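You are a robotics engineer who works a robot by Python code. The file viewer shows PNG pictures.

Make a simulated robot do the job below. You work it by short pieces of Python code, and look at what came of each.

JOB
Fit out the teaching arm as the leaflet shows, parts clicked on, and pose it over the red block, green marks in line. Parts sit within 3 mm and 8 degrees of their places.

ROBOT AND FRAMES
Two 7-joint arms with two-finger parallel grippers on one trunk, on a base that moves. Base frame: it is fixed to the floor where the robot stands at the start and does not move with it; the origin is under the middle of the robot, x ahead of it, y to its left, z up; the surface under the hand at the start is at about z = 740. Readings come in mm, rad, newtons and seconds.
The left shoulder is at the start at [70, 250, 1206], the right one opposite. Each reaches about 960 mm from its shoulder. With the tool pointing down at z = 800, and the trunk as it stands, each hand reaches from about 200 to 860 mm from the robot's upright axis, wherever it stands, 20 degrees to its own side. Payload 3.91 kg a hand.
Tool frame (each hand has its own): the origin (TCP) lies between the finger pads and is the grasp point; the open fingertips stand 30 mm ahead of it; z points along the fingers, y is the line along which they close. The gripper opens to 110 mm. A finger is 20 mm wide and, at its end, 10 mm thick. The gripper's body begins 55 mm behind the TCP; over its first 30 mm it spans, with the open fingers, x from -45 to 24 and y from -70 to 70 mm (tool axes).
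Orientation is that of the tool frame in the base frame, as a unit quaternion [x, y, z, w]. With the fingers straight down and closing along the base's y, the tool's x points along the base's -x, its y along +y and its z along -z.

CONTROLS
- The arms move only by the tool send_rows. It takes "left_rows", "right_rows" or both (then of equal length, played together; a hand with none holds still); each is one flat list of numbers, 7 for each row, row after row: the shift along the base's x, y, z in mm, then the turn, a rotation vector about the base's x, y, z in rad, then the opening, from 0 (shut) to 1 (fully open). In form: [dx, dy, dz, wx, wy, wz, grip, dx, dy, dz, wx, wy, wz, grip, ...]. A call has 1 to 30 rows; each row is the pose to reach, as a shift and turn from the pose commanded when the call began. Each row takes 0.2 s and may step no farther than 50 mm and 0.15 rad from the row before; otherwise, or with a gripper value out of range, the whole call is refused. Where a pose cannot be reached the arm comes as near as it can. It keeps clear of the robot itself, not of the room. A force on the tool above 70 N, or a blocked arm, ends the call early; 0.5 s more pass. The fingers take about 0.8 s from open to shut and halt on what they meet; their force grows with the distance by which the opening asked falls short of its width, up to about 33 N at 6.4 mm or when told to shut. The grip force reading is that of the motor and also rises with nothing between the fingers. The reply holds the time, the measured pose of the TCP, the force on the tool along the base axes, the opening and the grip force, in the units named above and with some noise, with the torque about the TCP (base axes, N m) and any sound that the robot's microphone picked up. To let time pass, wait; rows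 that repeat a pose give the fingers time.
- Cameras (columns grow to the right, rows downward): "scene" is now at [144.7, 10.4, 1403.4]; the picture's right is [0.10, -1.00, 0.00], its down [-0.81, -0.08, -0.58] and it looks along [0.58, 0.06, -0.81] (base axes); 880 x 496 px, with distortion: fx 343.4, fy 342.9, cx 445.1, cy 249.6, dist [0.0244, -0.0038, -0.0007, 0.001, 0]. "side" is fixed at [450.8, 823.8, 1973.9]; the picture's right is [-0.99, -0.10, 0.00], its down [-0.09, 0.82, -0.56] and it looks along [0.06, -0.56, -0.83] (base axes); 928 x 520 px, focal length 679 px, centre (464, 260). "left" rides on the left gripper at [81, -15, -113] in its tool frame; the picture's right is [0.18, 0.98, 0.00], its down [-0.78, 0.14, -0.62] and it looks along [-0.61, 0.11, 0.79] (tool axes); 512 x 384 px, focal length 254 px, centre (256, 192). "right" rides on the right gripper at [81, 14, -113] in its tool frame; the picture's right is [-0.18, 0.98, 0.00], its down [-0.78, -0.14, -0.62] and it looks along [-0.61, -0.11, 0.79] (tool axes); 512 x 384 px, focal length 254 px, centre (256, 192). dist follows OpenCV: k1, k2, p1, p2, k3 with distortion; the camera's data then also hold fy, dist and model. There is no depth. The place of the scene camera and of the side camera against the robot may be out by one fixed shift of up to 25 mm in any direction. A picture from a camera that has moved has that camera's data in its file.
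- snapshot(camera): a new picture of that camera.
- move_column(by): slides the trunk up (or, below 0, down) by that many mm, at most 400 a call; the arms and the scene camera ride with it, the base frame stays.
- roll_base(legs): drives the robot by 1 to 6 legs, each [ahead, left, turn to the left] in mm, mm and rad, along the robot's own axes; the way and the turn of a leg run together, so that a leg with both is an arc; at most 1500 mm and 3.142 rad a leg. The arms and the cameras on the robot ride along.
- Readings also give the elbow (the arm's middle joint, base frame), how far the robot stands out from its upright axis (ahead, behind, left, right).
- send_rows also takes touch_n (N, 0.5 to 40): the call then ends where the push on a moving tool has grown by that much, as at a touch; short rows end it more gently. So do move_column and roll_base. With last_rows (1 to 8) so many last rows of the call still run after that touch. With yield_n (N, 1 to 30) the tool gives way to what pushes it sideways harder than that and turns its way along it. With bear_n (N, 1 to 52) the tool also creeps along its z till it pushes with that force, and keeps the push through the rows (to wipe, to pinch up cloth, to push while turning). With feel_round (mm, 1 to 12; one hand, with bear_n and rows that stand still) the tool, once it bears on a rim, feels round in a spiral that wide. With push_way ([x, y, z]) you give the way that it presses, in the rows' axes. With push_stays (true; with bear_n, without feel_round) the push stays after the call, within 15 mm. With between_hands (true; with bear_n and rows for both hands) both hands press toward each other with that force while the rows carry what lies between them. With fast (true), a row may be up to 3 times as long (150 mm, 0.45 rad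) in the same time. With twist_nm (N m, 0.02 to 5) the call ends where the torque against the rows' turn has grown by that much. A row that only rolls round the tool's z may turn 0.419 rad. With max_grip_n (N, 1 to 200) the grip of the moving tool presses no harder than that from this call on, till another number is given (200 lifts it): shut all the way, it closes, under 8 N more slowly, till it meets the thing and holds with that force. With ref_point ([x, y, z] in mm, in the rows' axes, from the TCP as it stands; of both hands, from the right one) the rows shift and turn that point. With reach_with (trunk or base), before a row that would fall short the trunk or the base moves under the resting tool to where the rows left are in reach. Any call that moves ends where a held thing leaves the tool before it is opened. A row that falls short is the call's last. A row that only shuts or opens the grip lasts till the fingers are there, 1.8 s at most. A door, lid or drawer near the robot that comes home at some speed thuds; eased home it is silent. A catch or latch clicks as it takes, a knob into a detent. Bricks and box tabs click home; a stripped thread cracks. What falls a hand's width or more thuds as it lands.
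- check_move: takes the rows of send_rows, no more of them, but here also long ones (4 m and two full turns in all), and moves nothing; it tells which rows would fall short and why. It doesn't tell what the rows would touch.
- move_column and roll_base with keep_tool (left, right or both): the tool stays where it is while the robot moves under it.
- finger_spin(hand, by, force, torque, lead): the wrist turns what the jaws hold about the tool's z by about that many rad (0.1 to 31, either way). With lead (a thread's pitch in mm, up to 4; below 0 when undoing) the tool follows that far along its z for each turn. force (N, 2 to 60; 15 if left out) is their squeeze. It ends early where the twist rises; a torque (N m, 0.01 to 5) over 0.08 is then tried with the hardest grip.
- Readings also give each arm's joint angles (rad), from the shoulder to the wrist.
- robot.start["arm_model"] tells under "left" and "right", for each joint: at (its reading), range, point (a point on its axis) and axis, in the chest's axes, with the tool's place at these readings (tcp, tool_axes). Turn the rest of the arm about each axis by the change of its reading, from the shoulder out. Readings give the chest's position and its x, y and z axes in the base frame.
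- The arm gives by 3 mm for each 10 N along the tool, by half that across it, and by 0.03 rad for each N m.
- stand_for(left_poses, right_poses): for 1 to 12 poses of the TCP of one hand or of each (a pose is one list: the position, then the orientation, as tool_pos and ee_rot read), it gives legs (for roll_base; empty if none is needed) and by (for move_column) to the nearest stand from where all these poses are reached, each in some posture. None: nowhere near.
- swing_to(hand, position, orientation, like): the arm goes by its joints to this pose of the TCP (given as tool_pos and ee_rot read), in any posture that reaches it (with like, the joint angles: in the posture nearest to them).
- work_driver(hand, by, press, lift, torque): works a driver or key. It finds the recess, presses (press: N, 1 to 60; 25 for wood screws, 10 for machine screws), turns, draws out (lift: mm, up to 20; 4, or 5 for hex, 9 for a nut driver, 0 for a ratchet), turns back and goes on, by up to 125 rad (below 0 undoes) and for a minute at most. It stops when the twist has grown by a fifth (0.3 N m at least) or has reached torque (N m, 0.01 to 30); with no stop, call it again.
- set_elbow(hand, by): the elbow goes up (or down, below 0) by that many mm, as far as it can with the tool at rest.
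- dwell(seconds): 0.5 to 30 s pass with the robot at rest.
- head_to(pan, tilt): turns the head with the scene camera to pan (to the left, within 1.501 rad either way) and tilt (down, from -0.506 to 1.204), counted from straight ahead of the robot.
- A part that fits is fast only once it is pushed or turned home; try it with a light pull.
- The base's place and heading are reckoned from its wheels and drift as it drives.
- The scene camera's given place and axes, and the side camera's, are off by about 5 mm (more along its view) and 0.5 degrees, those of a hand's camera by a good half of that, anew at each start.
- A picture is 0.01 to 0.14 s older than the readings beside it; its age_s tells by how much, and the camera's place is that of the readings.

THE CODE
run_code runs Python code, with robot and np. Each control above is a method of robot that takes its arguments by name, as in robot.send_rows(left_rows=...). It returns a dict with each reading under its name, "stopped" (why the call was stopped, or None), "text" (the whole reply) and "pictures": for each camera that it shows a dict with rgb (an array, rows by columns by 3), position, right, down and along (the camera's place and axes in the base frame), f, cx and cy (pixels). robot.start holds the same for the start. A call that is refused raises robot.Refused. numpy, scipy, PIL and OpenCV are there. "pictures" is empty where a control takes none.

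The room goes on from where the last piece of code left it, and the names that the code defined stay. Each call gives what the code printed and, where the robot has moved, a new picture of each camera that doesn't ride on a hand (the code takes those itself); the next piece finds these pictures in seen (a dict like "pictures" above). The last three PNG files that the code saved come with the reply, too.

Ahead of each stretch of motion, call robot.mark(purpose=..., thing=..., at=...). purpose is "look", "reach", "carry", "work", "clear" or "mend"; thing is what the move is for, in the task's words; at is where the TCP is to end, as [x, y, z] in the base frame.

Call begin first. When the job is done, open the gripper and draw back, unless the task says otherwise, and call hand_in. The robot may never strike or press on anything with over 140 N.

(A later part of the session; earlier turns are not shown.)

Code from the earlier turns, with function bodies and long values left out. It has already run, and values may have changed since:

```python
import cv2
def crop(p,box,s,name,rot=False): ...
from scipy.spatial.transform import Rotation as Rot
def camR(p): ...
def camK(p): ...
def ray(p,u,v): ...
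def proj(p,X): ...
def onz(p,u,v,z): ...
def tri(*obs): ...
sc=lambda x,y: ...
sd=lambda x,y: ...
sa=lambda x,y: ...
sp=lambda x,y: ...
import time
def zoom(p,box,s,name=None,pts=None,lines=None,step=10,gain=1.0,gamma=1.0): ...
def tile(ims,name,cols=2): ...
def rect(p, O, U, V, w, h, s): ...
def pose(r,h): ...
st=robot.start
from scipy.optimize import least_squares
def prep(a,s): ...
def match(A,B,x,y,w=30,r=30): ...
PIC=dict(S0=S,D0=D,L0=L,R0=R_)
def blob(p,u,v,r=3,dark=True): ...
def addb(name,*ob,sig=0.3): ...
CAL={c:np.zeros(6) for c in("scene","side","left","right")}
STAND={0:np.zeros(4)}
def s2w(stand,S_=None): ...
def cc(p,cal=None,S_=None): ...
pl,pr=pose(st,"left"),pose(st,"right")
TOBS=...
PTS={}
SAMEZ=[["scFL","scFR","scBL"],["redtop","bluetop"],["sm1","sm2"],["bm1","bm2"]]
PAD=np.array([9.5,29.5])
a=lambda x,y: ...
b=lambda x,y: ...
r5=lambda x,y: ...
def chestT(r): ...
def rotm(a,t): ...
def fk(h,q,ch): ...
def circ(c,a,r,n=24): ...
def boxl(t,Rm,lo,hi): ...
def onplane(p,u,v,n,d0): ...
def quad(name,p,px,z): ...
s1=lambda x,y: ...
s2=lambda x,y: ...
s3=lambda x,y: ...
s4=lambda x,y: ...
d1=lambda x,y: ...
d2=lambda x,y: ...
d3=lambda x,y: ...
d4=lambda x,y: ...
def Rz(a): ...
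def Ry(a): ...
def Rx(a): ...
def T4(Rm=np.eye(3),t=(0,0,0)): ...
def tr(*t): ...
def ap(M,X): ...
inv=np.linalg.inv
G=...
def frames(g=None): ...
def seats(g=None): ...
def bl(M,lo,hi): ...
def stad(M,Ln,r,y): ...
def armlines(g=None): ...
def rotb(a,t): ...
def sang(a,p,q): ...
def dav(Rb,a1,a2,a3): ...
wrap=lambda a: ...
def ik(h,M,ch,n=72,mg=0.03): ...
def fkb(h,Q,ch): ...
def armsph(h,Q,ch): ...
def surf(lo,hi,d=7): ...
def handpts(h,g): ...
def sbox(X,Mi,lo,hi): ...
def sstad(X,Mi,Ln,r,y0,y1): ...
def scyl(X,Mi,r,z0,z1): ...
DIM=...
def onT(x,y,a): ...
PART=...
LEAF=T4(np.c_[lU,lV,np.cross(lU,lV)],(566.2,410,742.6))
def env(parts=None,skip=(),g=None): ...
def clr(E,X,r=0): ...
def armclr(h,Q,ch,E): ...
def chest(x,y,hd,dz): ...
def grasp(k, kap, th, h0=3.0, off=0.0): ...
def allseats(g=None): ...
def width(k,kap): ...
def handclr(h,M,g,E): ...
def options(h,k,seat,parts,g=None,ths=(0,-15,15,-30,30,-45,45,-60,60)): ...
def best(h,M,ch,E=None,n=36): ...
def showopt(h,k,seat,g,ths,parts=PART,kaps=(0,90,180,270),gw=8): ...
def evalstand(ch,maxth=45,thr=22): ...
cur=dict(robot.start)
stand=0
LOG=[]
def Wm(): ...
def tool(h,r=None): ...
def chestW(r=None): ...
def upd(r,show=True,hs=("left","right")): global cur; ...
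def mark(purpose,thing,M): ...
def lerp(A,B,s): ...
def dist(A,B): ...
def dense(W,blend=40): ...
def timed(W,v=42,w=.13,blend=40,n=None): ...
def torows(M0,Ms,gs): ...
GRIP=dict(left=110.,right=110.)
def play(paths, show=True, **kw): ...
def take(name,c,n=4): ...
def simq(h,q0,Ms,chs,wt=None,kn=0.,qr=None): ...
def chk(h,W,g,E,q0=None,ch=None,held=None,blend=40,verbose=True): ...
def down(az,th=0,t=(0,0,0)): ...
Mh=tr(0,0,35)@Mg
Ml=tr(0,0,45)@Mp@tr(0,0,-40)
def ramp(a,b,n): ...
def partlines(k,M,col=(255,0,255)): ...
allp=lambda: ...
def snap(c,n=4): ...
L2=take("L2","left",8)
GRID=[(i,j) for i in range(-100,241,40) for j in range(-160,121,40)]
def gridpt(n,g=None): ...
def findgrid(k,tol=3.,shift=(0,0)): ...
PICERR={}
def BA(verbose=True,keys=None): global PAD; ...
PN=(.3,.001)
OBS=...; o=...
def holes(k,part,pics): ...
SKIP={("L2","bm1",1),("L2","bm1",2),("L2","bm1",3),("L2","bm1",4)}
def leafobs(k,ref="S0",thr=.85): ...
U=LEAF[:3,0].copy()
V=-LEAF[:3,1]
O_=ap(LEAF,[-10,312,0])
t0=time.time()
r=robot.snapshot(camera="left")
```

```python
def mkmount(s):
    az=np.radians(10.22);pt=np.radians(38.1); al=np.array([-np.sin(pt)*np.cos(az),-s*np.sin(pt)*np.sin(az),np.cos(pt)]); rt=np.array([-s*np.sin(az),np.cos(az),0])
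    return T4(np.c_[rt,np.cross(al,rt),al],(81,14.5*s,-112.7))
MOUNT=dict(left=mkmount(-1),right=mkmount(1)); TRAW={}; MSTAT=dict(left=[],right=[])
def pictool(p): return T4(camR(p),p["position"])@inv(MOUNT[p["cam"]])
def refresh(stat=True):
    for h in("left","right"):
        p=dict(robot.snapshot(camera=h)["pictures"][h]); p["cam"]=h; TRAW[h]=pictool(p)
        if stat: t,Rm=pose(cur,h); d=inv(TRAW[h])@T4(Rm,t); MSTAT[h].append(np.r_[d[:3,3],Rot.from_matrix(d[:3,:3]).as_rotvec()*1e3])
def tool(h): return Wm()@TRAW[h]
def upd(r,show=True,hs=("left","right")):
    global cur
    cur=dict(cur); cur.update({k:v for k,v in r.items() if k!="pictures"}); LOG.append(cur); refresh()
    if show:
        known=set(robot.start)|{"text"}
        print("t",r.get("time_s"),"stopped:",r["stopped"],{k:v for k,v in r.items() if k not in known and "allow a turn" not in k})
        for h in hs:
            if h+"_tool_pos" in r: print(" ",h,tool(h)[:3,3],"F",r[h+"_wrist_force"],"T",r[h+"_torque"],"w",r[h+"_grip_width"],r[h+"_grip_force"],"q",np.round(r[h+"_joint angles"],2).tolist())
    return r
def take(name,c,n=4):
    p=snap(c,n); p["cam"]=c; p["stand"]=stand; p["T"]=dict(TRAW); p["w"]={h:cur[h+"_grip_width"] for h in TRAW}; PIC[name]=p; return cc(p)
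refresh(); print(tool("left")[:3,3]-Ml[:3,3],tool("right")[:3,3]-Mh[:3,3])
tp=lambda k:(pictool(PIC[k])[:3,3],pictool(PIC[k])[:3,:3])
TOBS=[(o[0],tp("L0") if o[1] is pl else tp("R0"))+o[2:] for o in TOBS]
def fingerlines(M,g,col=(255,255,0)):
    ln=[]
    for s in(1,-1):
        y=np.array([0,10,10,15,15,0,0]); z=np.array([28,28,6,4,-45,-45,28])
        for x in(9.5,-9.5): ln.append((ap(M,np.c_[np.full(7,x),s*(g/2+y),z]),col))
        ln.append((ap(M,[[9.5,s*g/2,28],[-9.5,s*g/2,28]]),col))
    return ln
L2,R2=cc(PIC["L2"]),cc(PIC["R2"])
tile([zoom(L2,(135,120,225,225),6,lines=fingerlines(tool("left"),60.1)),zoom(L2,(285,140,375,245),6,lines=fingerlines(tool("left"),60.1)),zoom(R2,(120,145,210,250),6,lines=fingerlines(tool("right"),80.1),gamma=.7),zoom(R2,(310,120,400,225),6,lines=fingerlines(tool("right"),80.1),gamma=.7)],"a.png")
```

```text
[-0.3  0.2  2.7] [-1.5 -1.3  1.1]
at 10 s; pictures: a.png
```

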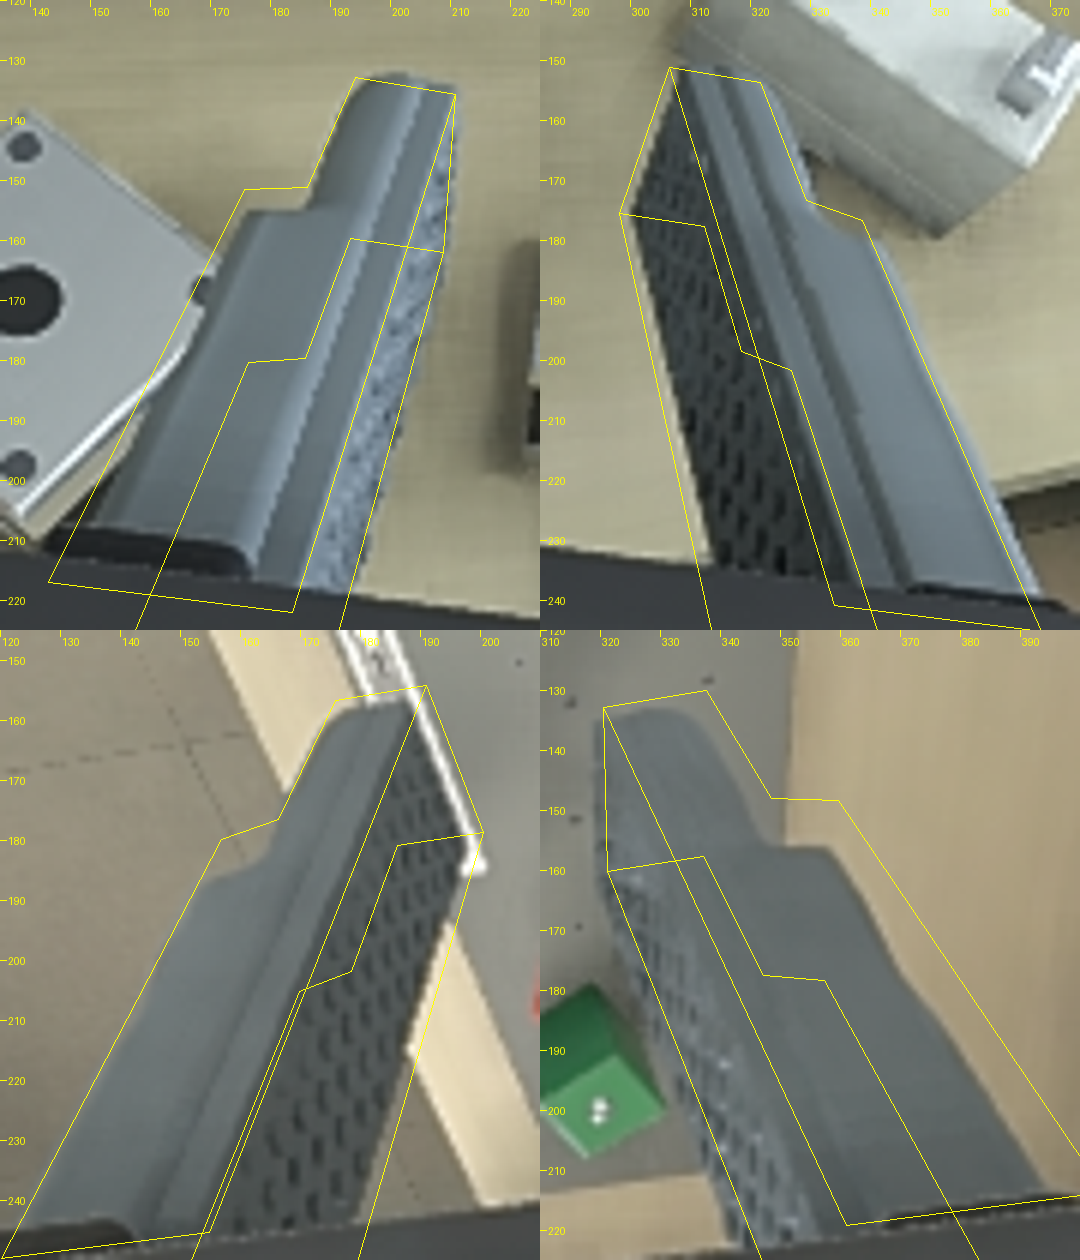

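```python
TOBS+=[("L2",tp("L2"),(1,-30),211.5,134.7,.5),("L2",tp("L2"),(-1,-30),209.8,161.5,.5),("L2",tp("L2"),(1,30),308.3,151.3,.5),("L2",tp("L2"),(-1,30),300.3,175.3,.5),
("R2",tp("R2"),(1,-40),187.3,157,.5),("R2",tp("R2"),(-1,-40),197.3,180.3,.5),("R2",tp("R2"),(1,40),319.2,134.8,.5),("R2",tp("R2"),(-1,40),319.8,160.5,.5)]
OBS=[o for o in OBS if o[0]!="D1"]
BA()
for n in("bm1","bm2","sm1","sm2","pur","redtop","scFL"): print(n,PTS[n])
G.update(bx=-90.,lx=-90.,ly=102.,sx=-80.,sy=-113.,hs=110.,uf=-31.,ub=-5.,ff=-1.,fb=23.,wf=-41.,wy=-22.)
S,D,L,R_,L2,R2,S2,D2=[cc(PIC[k]) for k in("S0","D0","L0","R0","L2","R2","S2","D2")]
tile([zoom(R2,(165,15,345,240),5,lines=armlines(),gamma=.8),zoom(R_,(40,0,230,170),5,lines=armlines())],"a.png")
```

```text
scene [ 8.1  7.1 -3.6 -6.1  0.1  7.3] +- [1.  1.2 0.7 1.7 1.3 1. ]
side [ 0.1 -4.3 19.8  1.1  0.1 -0.7] +- [1.8 1.4 1.4 1.  1.3 1.3]
left [-1.3 -0.1 -0.7 -6.1 -2.   1. ] +- [0.3 0.5 0.6 1.9 1.3 1.1]
right [ 1.  -0.8  1.   1.4  0.2  1.9] +- [0.3 0.5 0.6 1.4 1.5 1.2]
plate [551.14, -224.49, 747.47, -96.34] [0.5 0.4 0.7 0.1] pad [ 9.3 27.5] tool res [0.4 0.2 0.6 0.4 0.2 0.4 0.6 1.4 0.2 0.5 0.6 0.9 0.3 1.7 2.8 0.8 1.1 0.8 0.2 0.4 0.6 1.6 0.9 1.  1.5]
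{'S0': (84, 0.13, 0.1, 0.6), 'D0': (54, 0.14, 0.0, 0.0), 'L0': (29, 0.05, 0.2, 0.6), 'R0': (24, 0.1, 0.5, 1.3), 'S2': (56, 0.16, 0.1, 0.5), 'D2': (73, 0.15, 0.0, 0.0), 'R2': (25, 0.11, 0.2, 0.7), 'L2': (21, 0.09, 0.4, 1.2)} []
bm1 [473.7 374.2 782.7]
bm2 [456.4 287.1 782.8]
sm1 [441.1  26.4 774.2]
sm2 [711.1 437.3 774.2]
pur [583.5 445.9 766.6]
redtop [ 411.3 -373.7  789.7]
scFL [401.4 -88.3 748.7]
at 10 s; pictures: a.png
```

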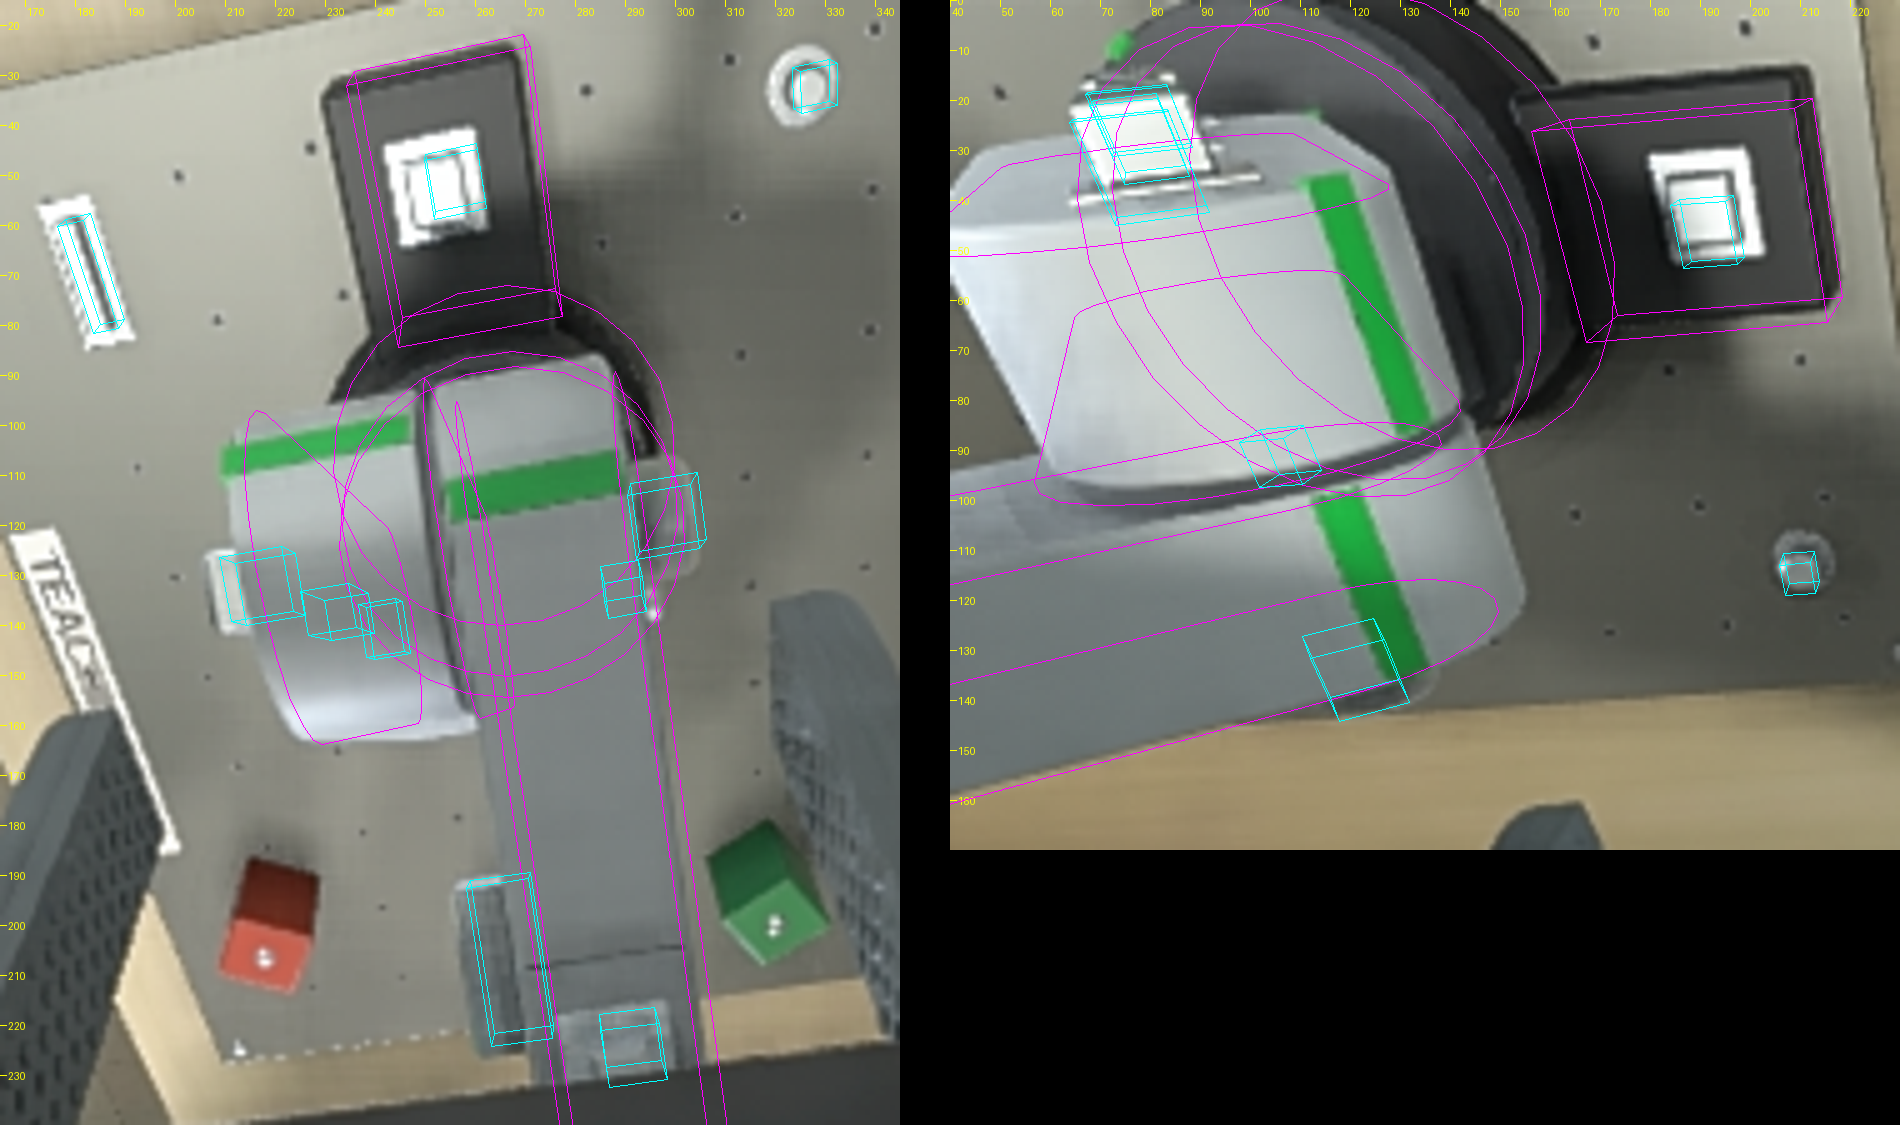

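```python
Pi=inv(frames()["plate"])
def T2(*o): X,e=tri(*o); return ap(Pi,X).round(1).tolist(),round(float(e.max()),1)
for a_,b_ in zip([(241.3,44),(260,40.3),(262.7,60.3),(245,64.3)],[(199.3,29.3),(203,51),(185,52.7),(179.7,31)]): print("basefoot",T2((R2,*a_),(R_,*b_)))
print("boxcorner",T2((R2,231.5,33.5),(R_,208,15.7)),T2((R2,267,25.8),(R_,214.5,61)))
print("lampfoot",T2((R2,324.8,32.2),(R_,210.7,112.3)),"top",T2((R2,325.8,32),(R_,209.5,113.7)),ap(Pi,onz(R2,324.8,32.2,G["zp"]+1)))
print("swfoot",[ap(Pi,onz(R2,*q,G["zp"]+1)) for q in((172.5,55.7),(182.7,53.8),(192,82),(182.3,84.7))])
a=lambda x,y:(S,535+x/8,145+y/8); b=lambda x,y:(D,435+x/8,45+y/8)
print("mkU1",T2(a(103,497),b(322,797),(R_,115,35.3),(R2,209,107.5)),"mkU2",T2(a(110,392),b(215,785),(R_,133,85.3),(R2,246.5,100.7)))
print("mkF1",T2(a(157,350),b(200,725),(R_,117.4,98.5),(R2,254,115.5)),"mkF2",T2(a(162,268),b(107,712),(R_,131.4,134.7),(R2,288.7,109)))
print("elbowtip",T2(a(214,574),b(373,752),(R2,207,133),(R_,75,20)),"sh",T2(a(377,954),b(413,890)),"mid",T2(a(297,770),b(390,822)),"wr",T2(a(975,462),b(511,264)))
print("yawmarks",T2(a(418,1098),b(446,942),(R_,74,9)),T2(a(290,1141),b(452,1068)))
print("pur",T2(a(583,168),(R2,290.5,225)),"red",ap(Pi,PTS["redtop"]),"blue",ap(Pi,PTS["bluetop"]))
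tile([zoom(D2,(435,85,505,215),8,gamma=.7),zoom(S2,(505,250,620,355),9,gamma=.7)],"a.png")
```

```text
basefoot ([-102.1, -17.6, 34.8], 0.8)
basefoot ([-100.8, 7.4, 27.7], 0.6)
basefoot ([-77.1, 7.1, 30.6], 0.8)
basefoot ([-77.5, -17.7, 35.5], 0.9)
boxcorner ([-113.7, -29.5, 18.5], 0.1) ([-115.8, 18.6, 37.7], 0.2)
lampfoot ([-91.6, 97.5, 6.2], 0.6) top ([-92.2, 96.4, 16.2], 0.3) [-90.4  98.4   1. ]
swfoot [array([-100.6, -123.2,    1. ]), array([-100.3, -107.6,    1. ]), array([ -60.3, -107.1,    1. ]), array([ -59.2, -123.4,    1. ])]
mkU1 ([-93.6, -34.5, 240.5], 1.1) mkU2 ([-94.2, -7.3, 241.2], 1.3)
mkF1 ([-86.8, -2.9, 251.8], 1.4) mkF2 ([-86.8, 20.7, 251.8], 1.2)
elbowtip ([-70.4, -43.2, 233.2], 2.1) sh ([-0.0, -42.5, 111.6], 0.8) mid ([-35.9, -41.9, 174.0], 1.3) wr ([40.7, -53.7, 298.5], 0.4)
yawmarks ([24.9, -48.4, 64.1], 1.7) ([-0.6, -55.5, 43.1], 0.0)
pur ([-21.3, 10.5, 297.6], 1.0) red [ 163.7 -122.5   42.3] blue [200.4 -25.5  42.3]
at 10 s; pictures: none, as the robot has not moved
```

```python
def frames(g=None):
    g=G if g is None else g; F={}
    F["plate"]=T4(Rz(g["psi"]),(g["x0"],g["y0"],g["zp"]))@tr(g["ax"],g["ay"],0)
    F["tur"]=F["plate"]@T4(Rz(g["yaw"]))
    sh=F["tur"]@tr(0,0,g["hs"]); F["sh"]=sh
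    F["up"]=sh@T4(Ry(-g["a1"]))
    e=ap(F["up"],[g["L1"],0,0]); F["fo"]=T4(sh[:3,:3]@Ry(-g["a2"]),e)
    w=ap(F["fo"],[g["L2"],0,0]); F["wr"]=T4(sh[:3,:3]@Ry(-g["a3"]),w)
    F["roll"]=F["wr"]@tr(g["wl"],g["wy"],0)@T4(Ry(90))@T4(Rz(g["roll"]))
    return F
G.update(ax=0.,ay=-5.,uf=-29.,ub=-2.,ff=2.,fb=26.,wf=-39.,wy=-20.,ly=103.5,sy=-110.2,hs=111.3,a1=120.,a2=30.5,yaw=.3)
ZT=742.
for k in PART: PART[k][2,3]=ZT
def fitmotor(k):
    d={"b":16.,"s":11.}[k[0]]; X=np.array([PTS[f"{k}_{i}"] for i in range(1,5)]); c=(X.mean(0)+PTS[k])/2; loc=np.array([(1,1),(1,-1),(-1,-1),(-1,1)])
    z=((X[:,0]-c[0])+1j*(X[:,1]-c[1]))/(loc[:,0]+1j*loc[:,1]); print(k,c,np.degrees(np.angle(z.mean())),abs(z.mean())); return onT(c[0],c[1],np.degrees(np.angle(z.mean())))
for k in("bm1","bm2","sm1","sm2"): PART[k]=fitmotor(k)
F=frames(); Mg=F["sh"]@down(180,0,(-71,-1.5,121.2+14+29)); print(Mg[:3,3],tool("right")[:3,3])
Mp=PART["bm2"]@grasp("bm2",270,-60,h0=14); print(np.round(inv(PART["bm2"])@Mp,2))
St=allseats(dict(G,yaw=-30)); Mq=St["base"]@grasp("bm2",90,-60,h0=14)
zoom(cc(PIC["L2"]),(80,100,400,240),4,"a.png",lines=allp()+fingerlines(Mp,56),step=20)
```

```text
bm1 [473.8 374.3 782.7] 32.162899668683245 16.013476962208845
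bm2 [456.4 287.1 782.8] 63.857753625406964 15.979896451513156
sm1 [441.1  26.4 774.2] 0.28749529810091357 10.95766654792841
sm2 [711.2 437.3 774.2] 78.04887051532603 10.940811146629887
[ 552.1 -153.2 1023. ] [ 552.4 -155.1 1056.9]
[[-0.  -1.  -0.  -0. ]
 [-0.5  0.  -0.9  9.1]
 [ 0.9  0.  -0.5 37.7]
 [ 0.   0.   0.   1. ]]
at 10 s; pictures: a.png
```

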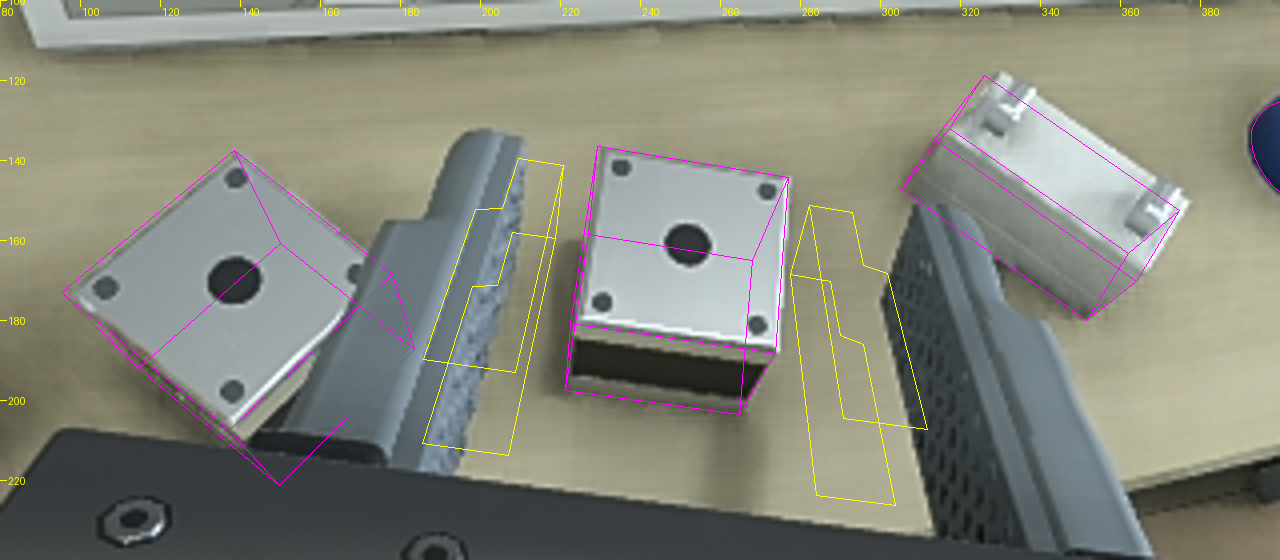

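```python
Gb=grasp("bm2",270,-60,h0=17,off=-2); Mp=PART["bm2"]@Gb
Wl=[tool("left"),tr(0,0,8)@Mp@tr(0,0,-14),Mp]; Wr=[tool("right"),tr(0,0,15)@Mg,Mg]
chk("left",Wl,58,env(skip=("bm2",))); chk("right",Wr,78,env())
mark("reach","teaching arm",Mg)
pl_=timed(Wl,v=22); pr_=timed(Wr,v=14)
play(dict(left=(pl_,58),right=(pr_,74)))
L3=take("L3","left");R3=take("R3","right")
tile([zoom(L3,(130,80,400,260),3.3,lines=partlines("bm2",PART["bm2"]),step=20),zoom(R3,(130,80,400,260),3.3,lines=armlines(),step=20)],"a.png")
```

```text
left n 28 fingers (14.0, 'bm1', 17) body (27.6, 'bm1', 26) held None arm 119 26 self 195 lim 0.66 2 miss 0.2 q [-0.24, 0.26, -0.06, 1.23, 1.85, -0.42, 1.31] el [  -2.4  350.2 1095.8]
right n 28 fingers (7.0, 'peg_elm', 26) body (40.8, 'peg_pur', 26) held None arm 72 26 self 250 lim 0.39 6 miss 0.0 q [0.77, 0.54, -1.14, 1.62, -2.23, 1.56, -0.53] el [ 319.9 -441.4 1230. ]
t 11.7 stopped: None {}
  left [442.8 291.2 781.1] F [0.4, -0.5, -0.1] T [-0.02, 0.02, -0.01] w 57.9 0.1 q [-0.25, 0.25, -0.05, 1.24, 1.85, -0.43, 1.3]
  right [ 551.6 -152.1 1023.2] F [-0.1, 0.5, 0.4] T [0.04, 0.01, 0.01] w 73.9 0.0 q [0.76, 0.55, -1.13, 1.64, -2.24, 1.58, -0.53]
  err left [-1.6 -1.8 -1.6] 0.29
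  err right [-0.6  1.1  0.3] 0.23
at 12 s; pictures: scene, side, a.png
```

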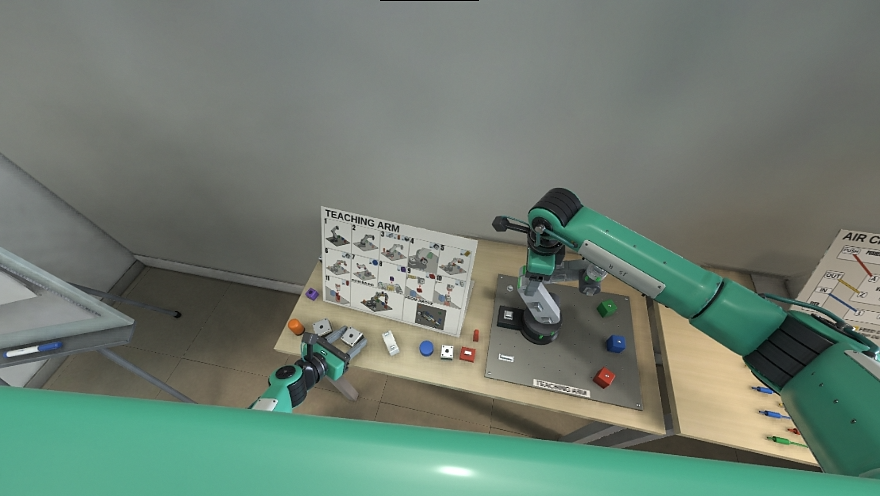

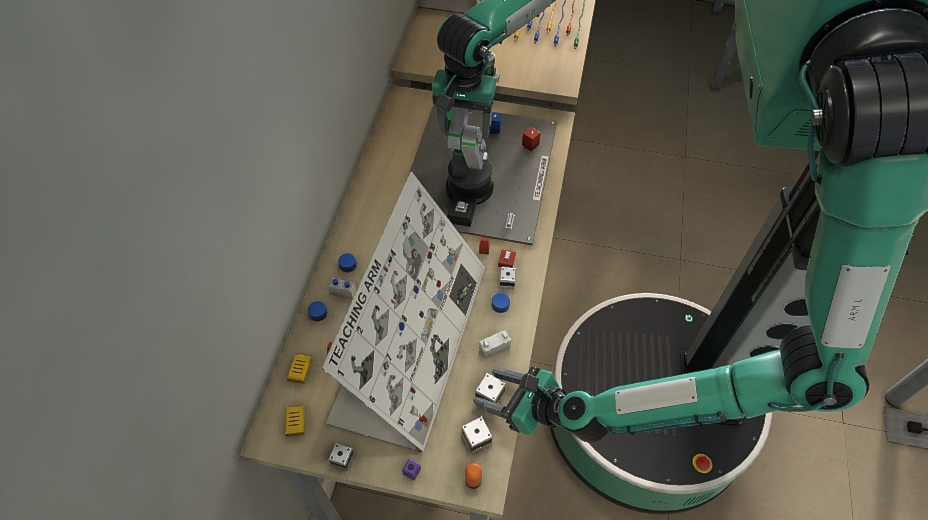

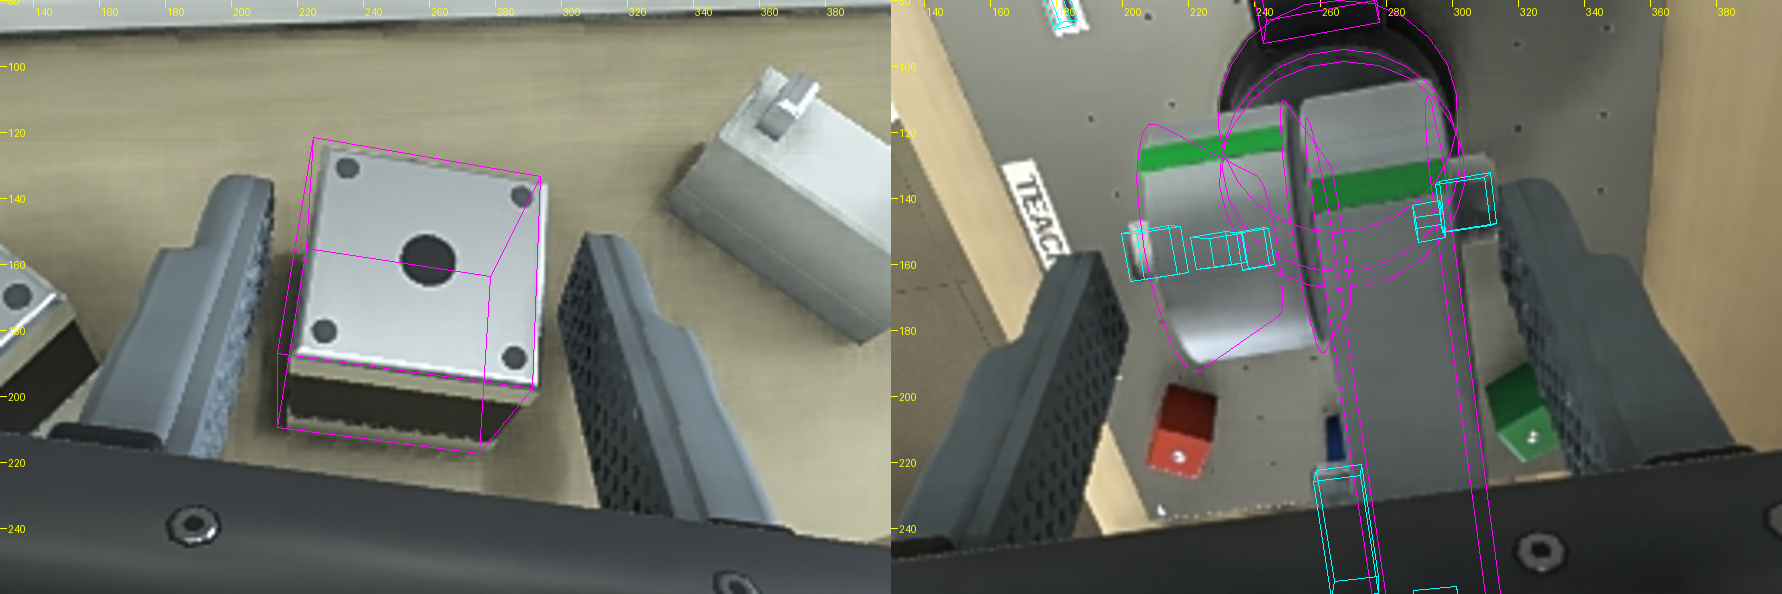

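```python
PN=(.9,.002); VAR=dict(left=.7,right=.7); PRED={}
def avgT(Ms,ws):
    ws=np.array(ws,float)/np.sum(ws); return T4(Rot.from_matrix(np.array([M[:3,:3] for M in Ms])).mean(ws).as_matrix(),sum(w*M[:3,3] for w,M in zip(ws,Ms)))
def refresh():
    for h in("left","right"):
        p=dict(robot.snapshot(camera=h)["pictures"][h]); p["cam"]=h; t,Rm=pose(cur,h); m=avgT([pictool(p),T4(Rm,t)],[1,1]); vm=.4
        d=inv(pictool(p))@T4(Rm,t); MSTAT[h].append(np.r_[d[:3,3],Rot.from_matrix(d[:3,:3]).as_rotvec()*1e3])
        pr,dv=PRED.pop(h,(TRAW[h],.01))
        if pr is None or dist(pr,m)[0]>3.5 or dist(pr,m)[1]>.015: TRAW[h]=m; VAR[h]=vm
        else: v=VAR[h]+dv; TRAW[h]=avgT([pr,m],[1/v,1/vm]); VAR[h]=1/(1/v+1/vm)
def play(paths,show=True,**kw):
    n=max(len(p[0]) for p in paths.values()); M0={h:tool(h) for h in paths}; full={}
    for h,(Ms,gs) in paths.items():
        gs=list(np.broadcast_to(GRIP[h] if gs is None else gs,(len(Ms),))); full[h]=(list(Ms)+[Ms[-1]]*(n-len(Ms)),gs+[gs[-1]]*(n-len(Ms)))
    for i in range(0,n,30):
        r=robot.send_rows(**{h+"_rows":torows(M0[h],Ms[i:i+30],gs[i:i+30]) for h,(Ms,gs) in full.items()},**kw)
        for h,(Ms,gs) in full.items():
            e=Ms[i:i+30][-1]; d=dist(M0[h],e); PRED[h]=(None,0) if (r["stopped"] or "bear_n" in kw or "yield_n" in kw) else (inv(Wm())@e,min(1.,.02+.004*d[0]+.8*d[1])); M0[h]=e; GRIP[h]=gs[i:i+30][-1]
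        upd(r,show and (i+30>=n or bool(r["stopped"])),tuple(paths))
        if r["stopped"]: break
    if show:
        for h in paths: d=dist(tool(h),full[h][0][-1]); print("  err",h,tool(h)[:3,3]-full[h][0][-1][:3,3],round(np.degrees(d[1]),2))
    return r
def take(name,c,n=4):
    p=snap(c,n); p["cam"]=c; p["stand"]=stand; p["T"]=dict(TRAW); p["w"]={h:cur[h+"_grip_width"] for h in TRAW}
    if c in TRAW:
        p["given"]=T4(camR(p),p["position"]); M=TRAW[c]@MOUNT[c]; p["position"]=M[:3,3]; p["right"],p["down"],p["along"]=M[:3,:3].T
    PIC[name]=p; return cc(p)
for h,M in(("left",Mp),("right",Mg)):
    t,Rm=pose(cur,h); TRAW[h]=avgT([TRAW[h],T4(Rm,t),M],[1,1,1]); VAR[h]=.3
play(dict(left=([tool("left")],0),right=([tool("right")],0)))
take("L4","left");take("R4","right")
ax=frames()["plate"]; M0=tool("right")
turn=lambda a:ax@T4(Rz(a))@inv(ax)@M0
mark("work","teaching arm",turn(-28))
r=play(dict(right=([turn(a) for a in np.r_[-1,np.linspace(-3,-27,9),-28]],0)),touch_n=40)
print(r["text"][:300])
S5=take("S5","scene");D5=take("D5","side");R5=take("R5","right")
g=dict(G,yaw=-27.7)
tile([zoom(S5,(495,250,615,355),7,gamma=.7,lines=armlines(g)),zoom(D5,(435,85,525,215),6,gamma=.7,lines=armlines(g))],"a.png")
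```

```text
t 12.6 stopped: None {'left_mean force': [-0.19, 0.05, 2.05], 'right_mean force': [1.77, 0.25, -0.39]}
  left [443.  292.1 781.5] F [-0.9, -0.3, 2.2] T [-0.08, -0.03, 0.01] w 41.8 33.0 q [-0.25, 0.25, -0.05, 1.24, 1.85, -0.43, 1.3]
  right [ 552.4 -153.1 1023. ] F [3.0, 1.0, 0.0] T [0.01, 0.03, 0.03] w 56.0 32.6 q [0.76, 0.55, -1.13, 1.64, -2.24, 1.57, -0.53]
  err left [-0.2 -0.1 -0.2] 0.04
  err right [ 0.1 -0.6 -0.3] 0.02
t 15.1 stopped: None {}
  right [ 584.5 -163.4 1022.2] F [0.9, 3.1, 0.1] T [-0.05, -0.02, 0.42] w 56.0 32.7 q [0.75, 0.5, -1.04, 1.54, -2.27, 1.59, -0.16]
  err right [-0.3  0.9 -0.8] 1.11
time_s: 15.1
left_tool_pos: [442.5, 292.6, 781.3]
left_ee_rot: [0.843, -0.195, 0.488, 0.112]
left_wrist_force: [0.5, -0.8, 3.9]
left_torque: [0.03, 0.03, 0.0]
left_grip_width: 41.8
left_grip_force: 32.6
left_joint angles: [-0.25, 0.25, -0.051, 1.244, 1.852, -0.424, 1.3]
left_elbow: [-8.6, 348.4, 109
at 15 s; pictures: scene, side, a.png
```

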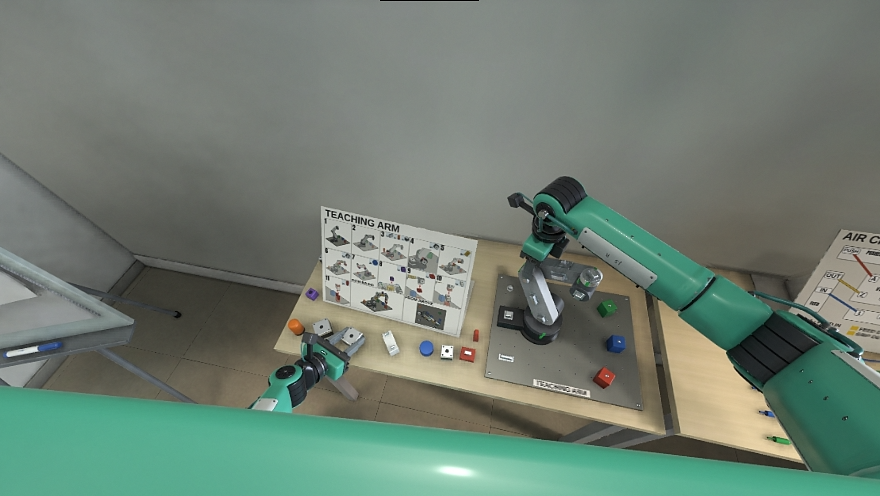

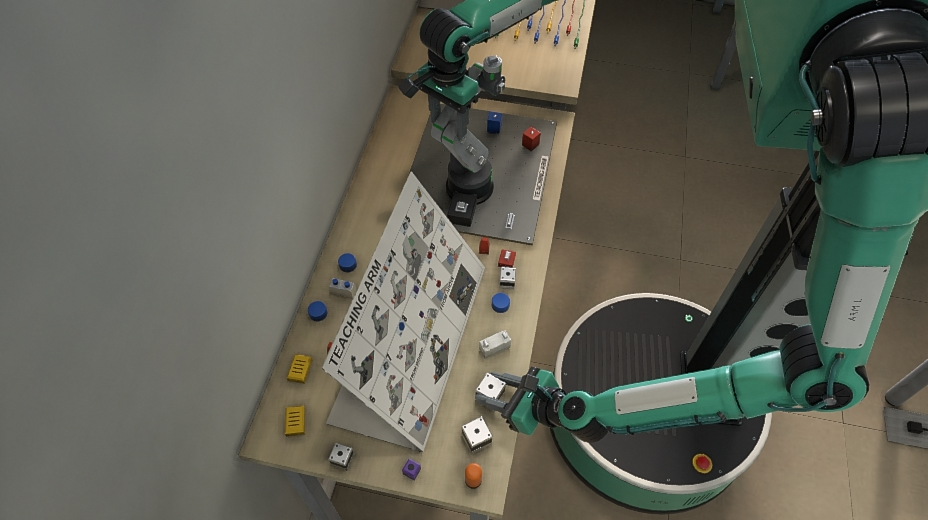

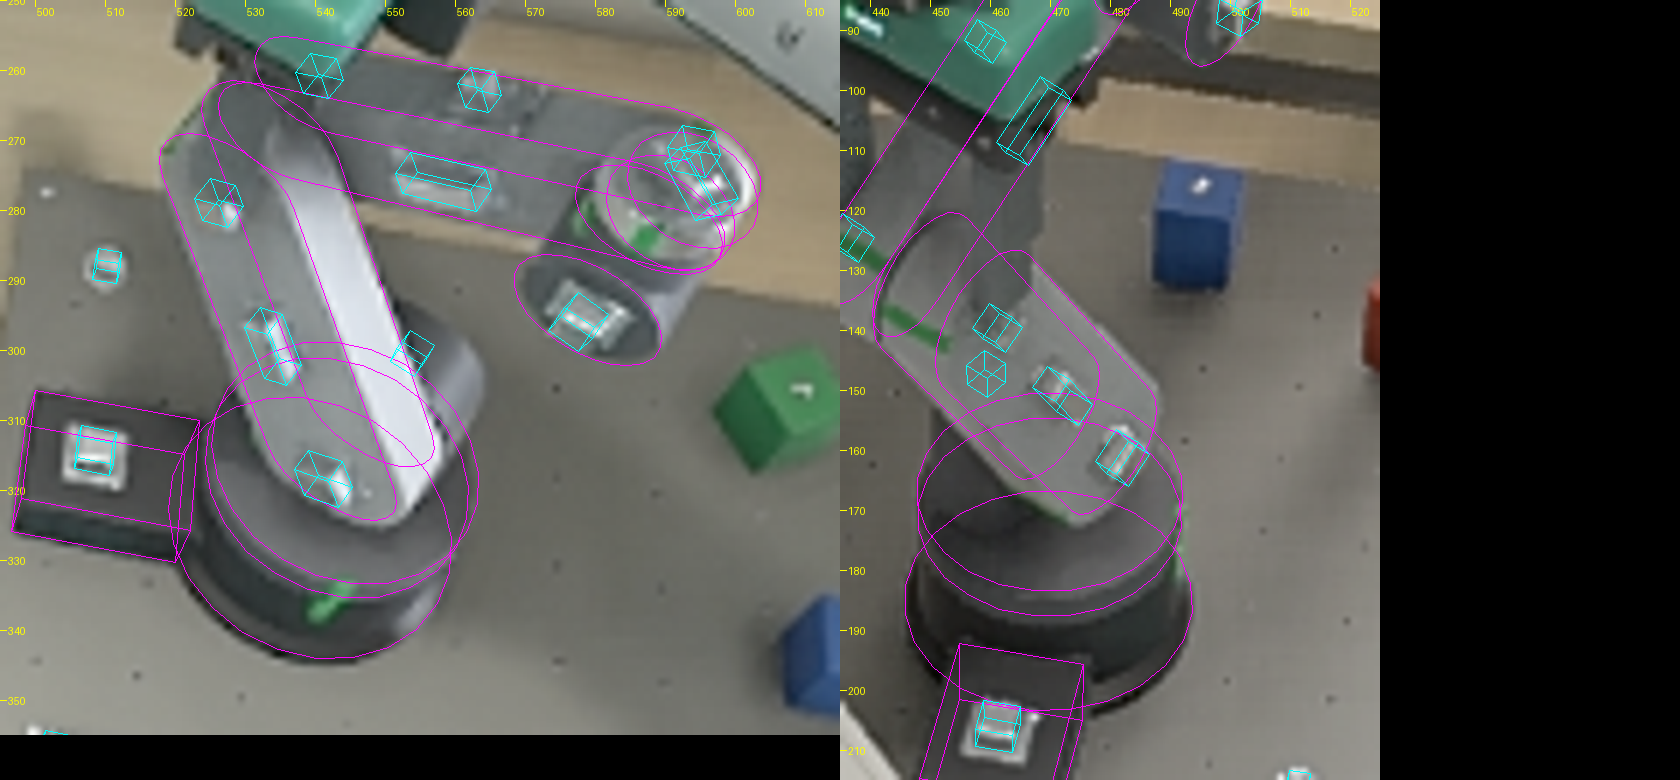

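```python
M0=tool("right"); mark("work","teaching arm",turn(-3.3))
r=play(dict(right=([turn(a) for a in (-1.2,-2.4,-3.3)],0)))
S5=take("S5","scene",8);D5=take("D5","side",8);R5=take("R5","right")
g=dict(G,yaw=-30)
def marklines(g):
    F=frames(g); return [(ap(F["plate"],[[0,-50,30],[0,-50,75]]),(255,0,0))]
tile([zoom(S5,(495,250,615,355),7,gamma=.7,lines=armlines(g)),zoom(S5,(525,320,560,350),20,gamma=.7,lines=marklines(g)),zoom(R5,(100,0,420,250),2.6,gamma=.7,lines=armlines(g),step=20)],"a.png")
```

```text
t 16.1 stopped: None {'heard': 'click'}
  right [ 587.5 -165.8 1022.9] F [1.0, 4.3, -0.6] T [-0.08, -0.14, 0.59] w 56.0 32.8 q [0.74, 0.5, -1.02, 1.53, -2.27, 1.6, -0.12]
  err right [-0.5 -0.1  0.7] 0.09
at 16 s; pictures: scene, side, a.png
```

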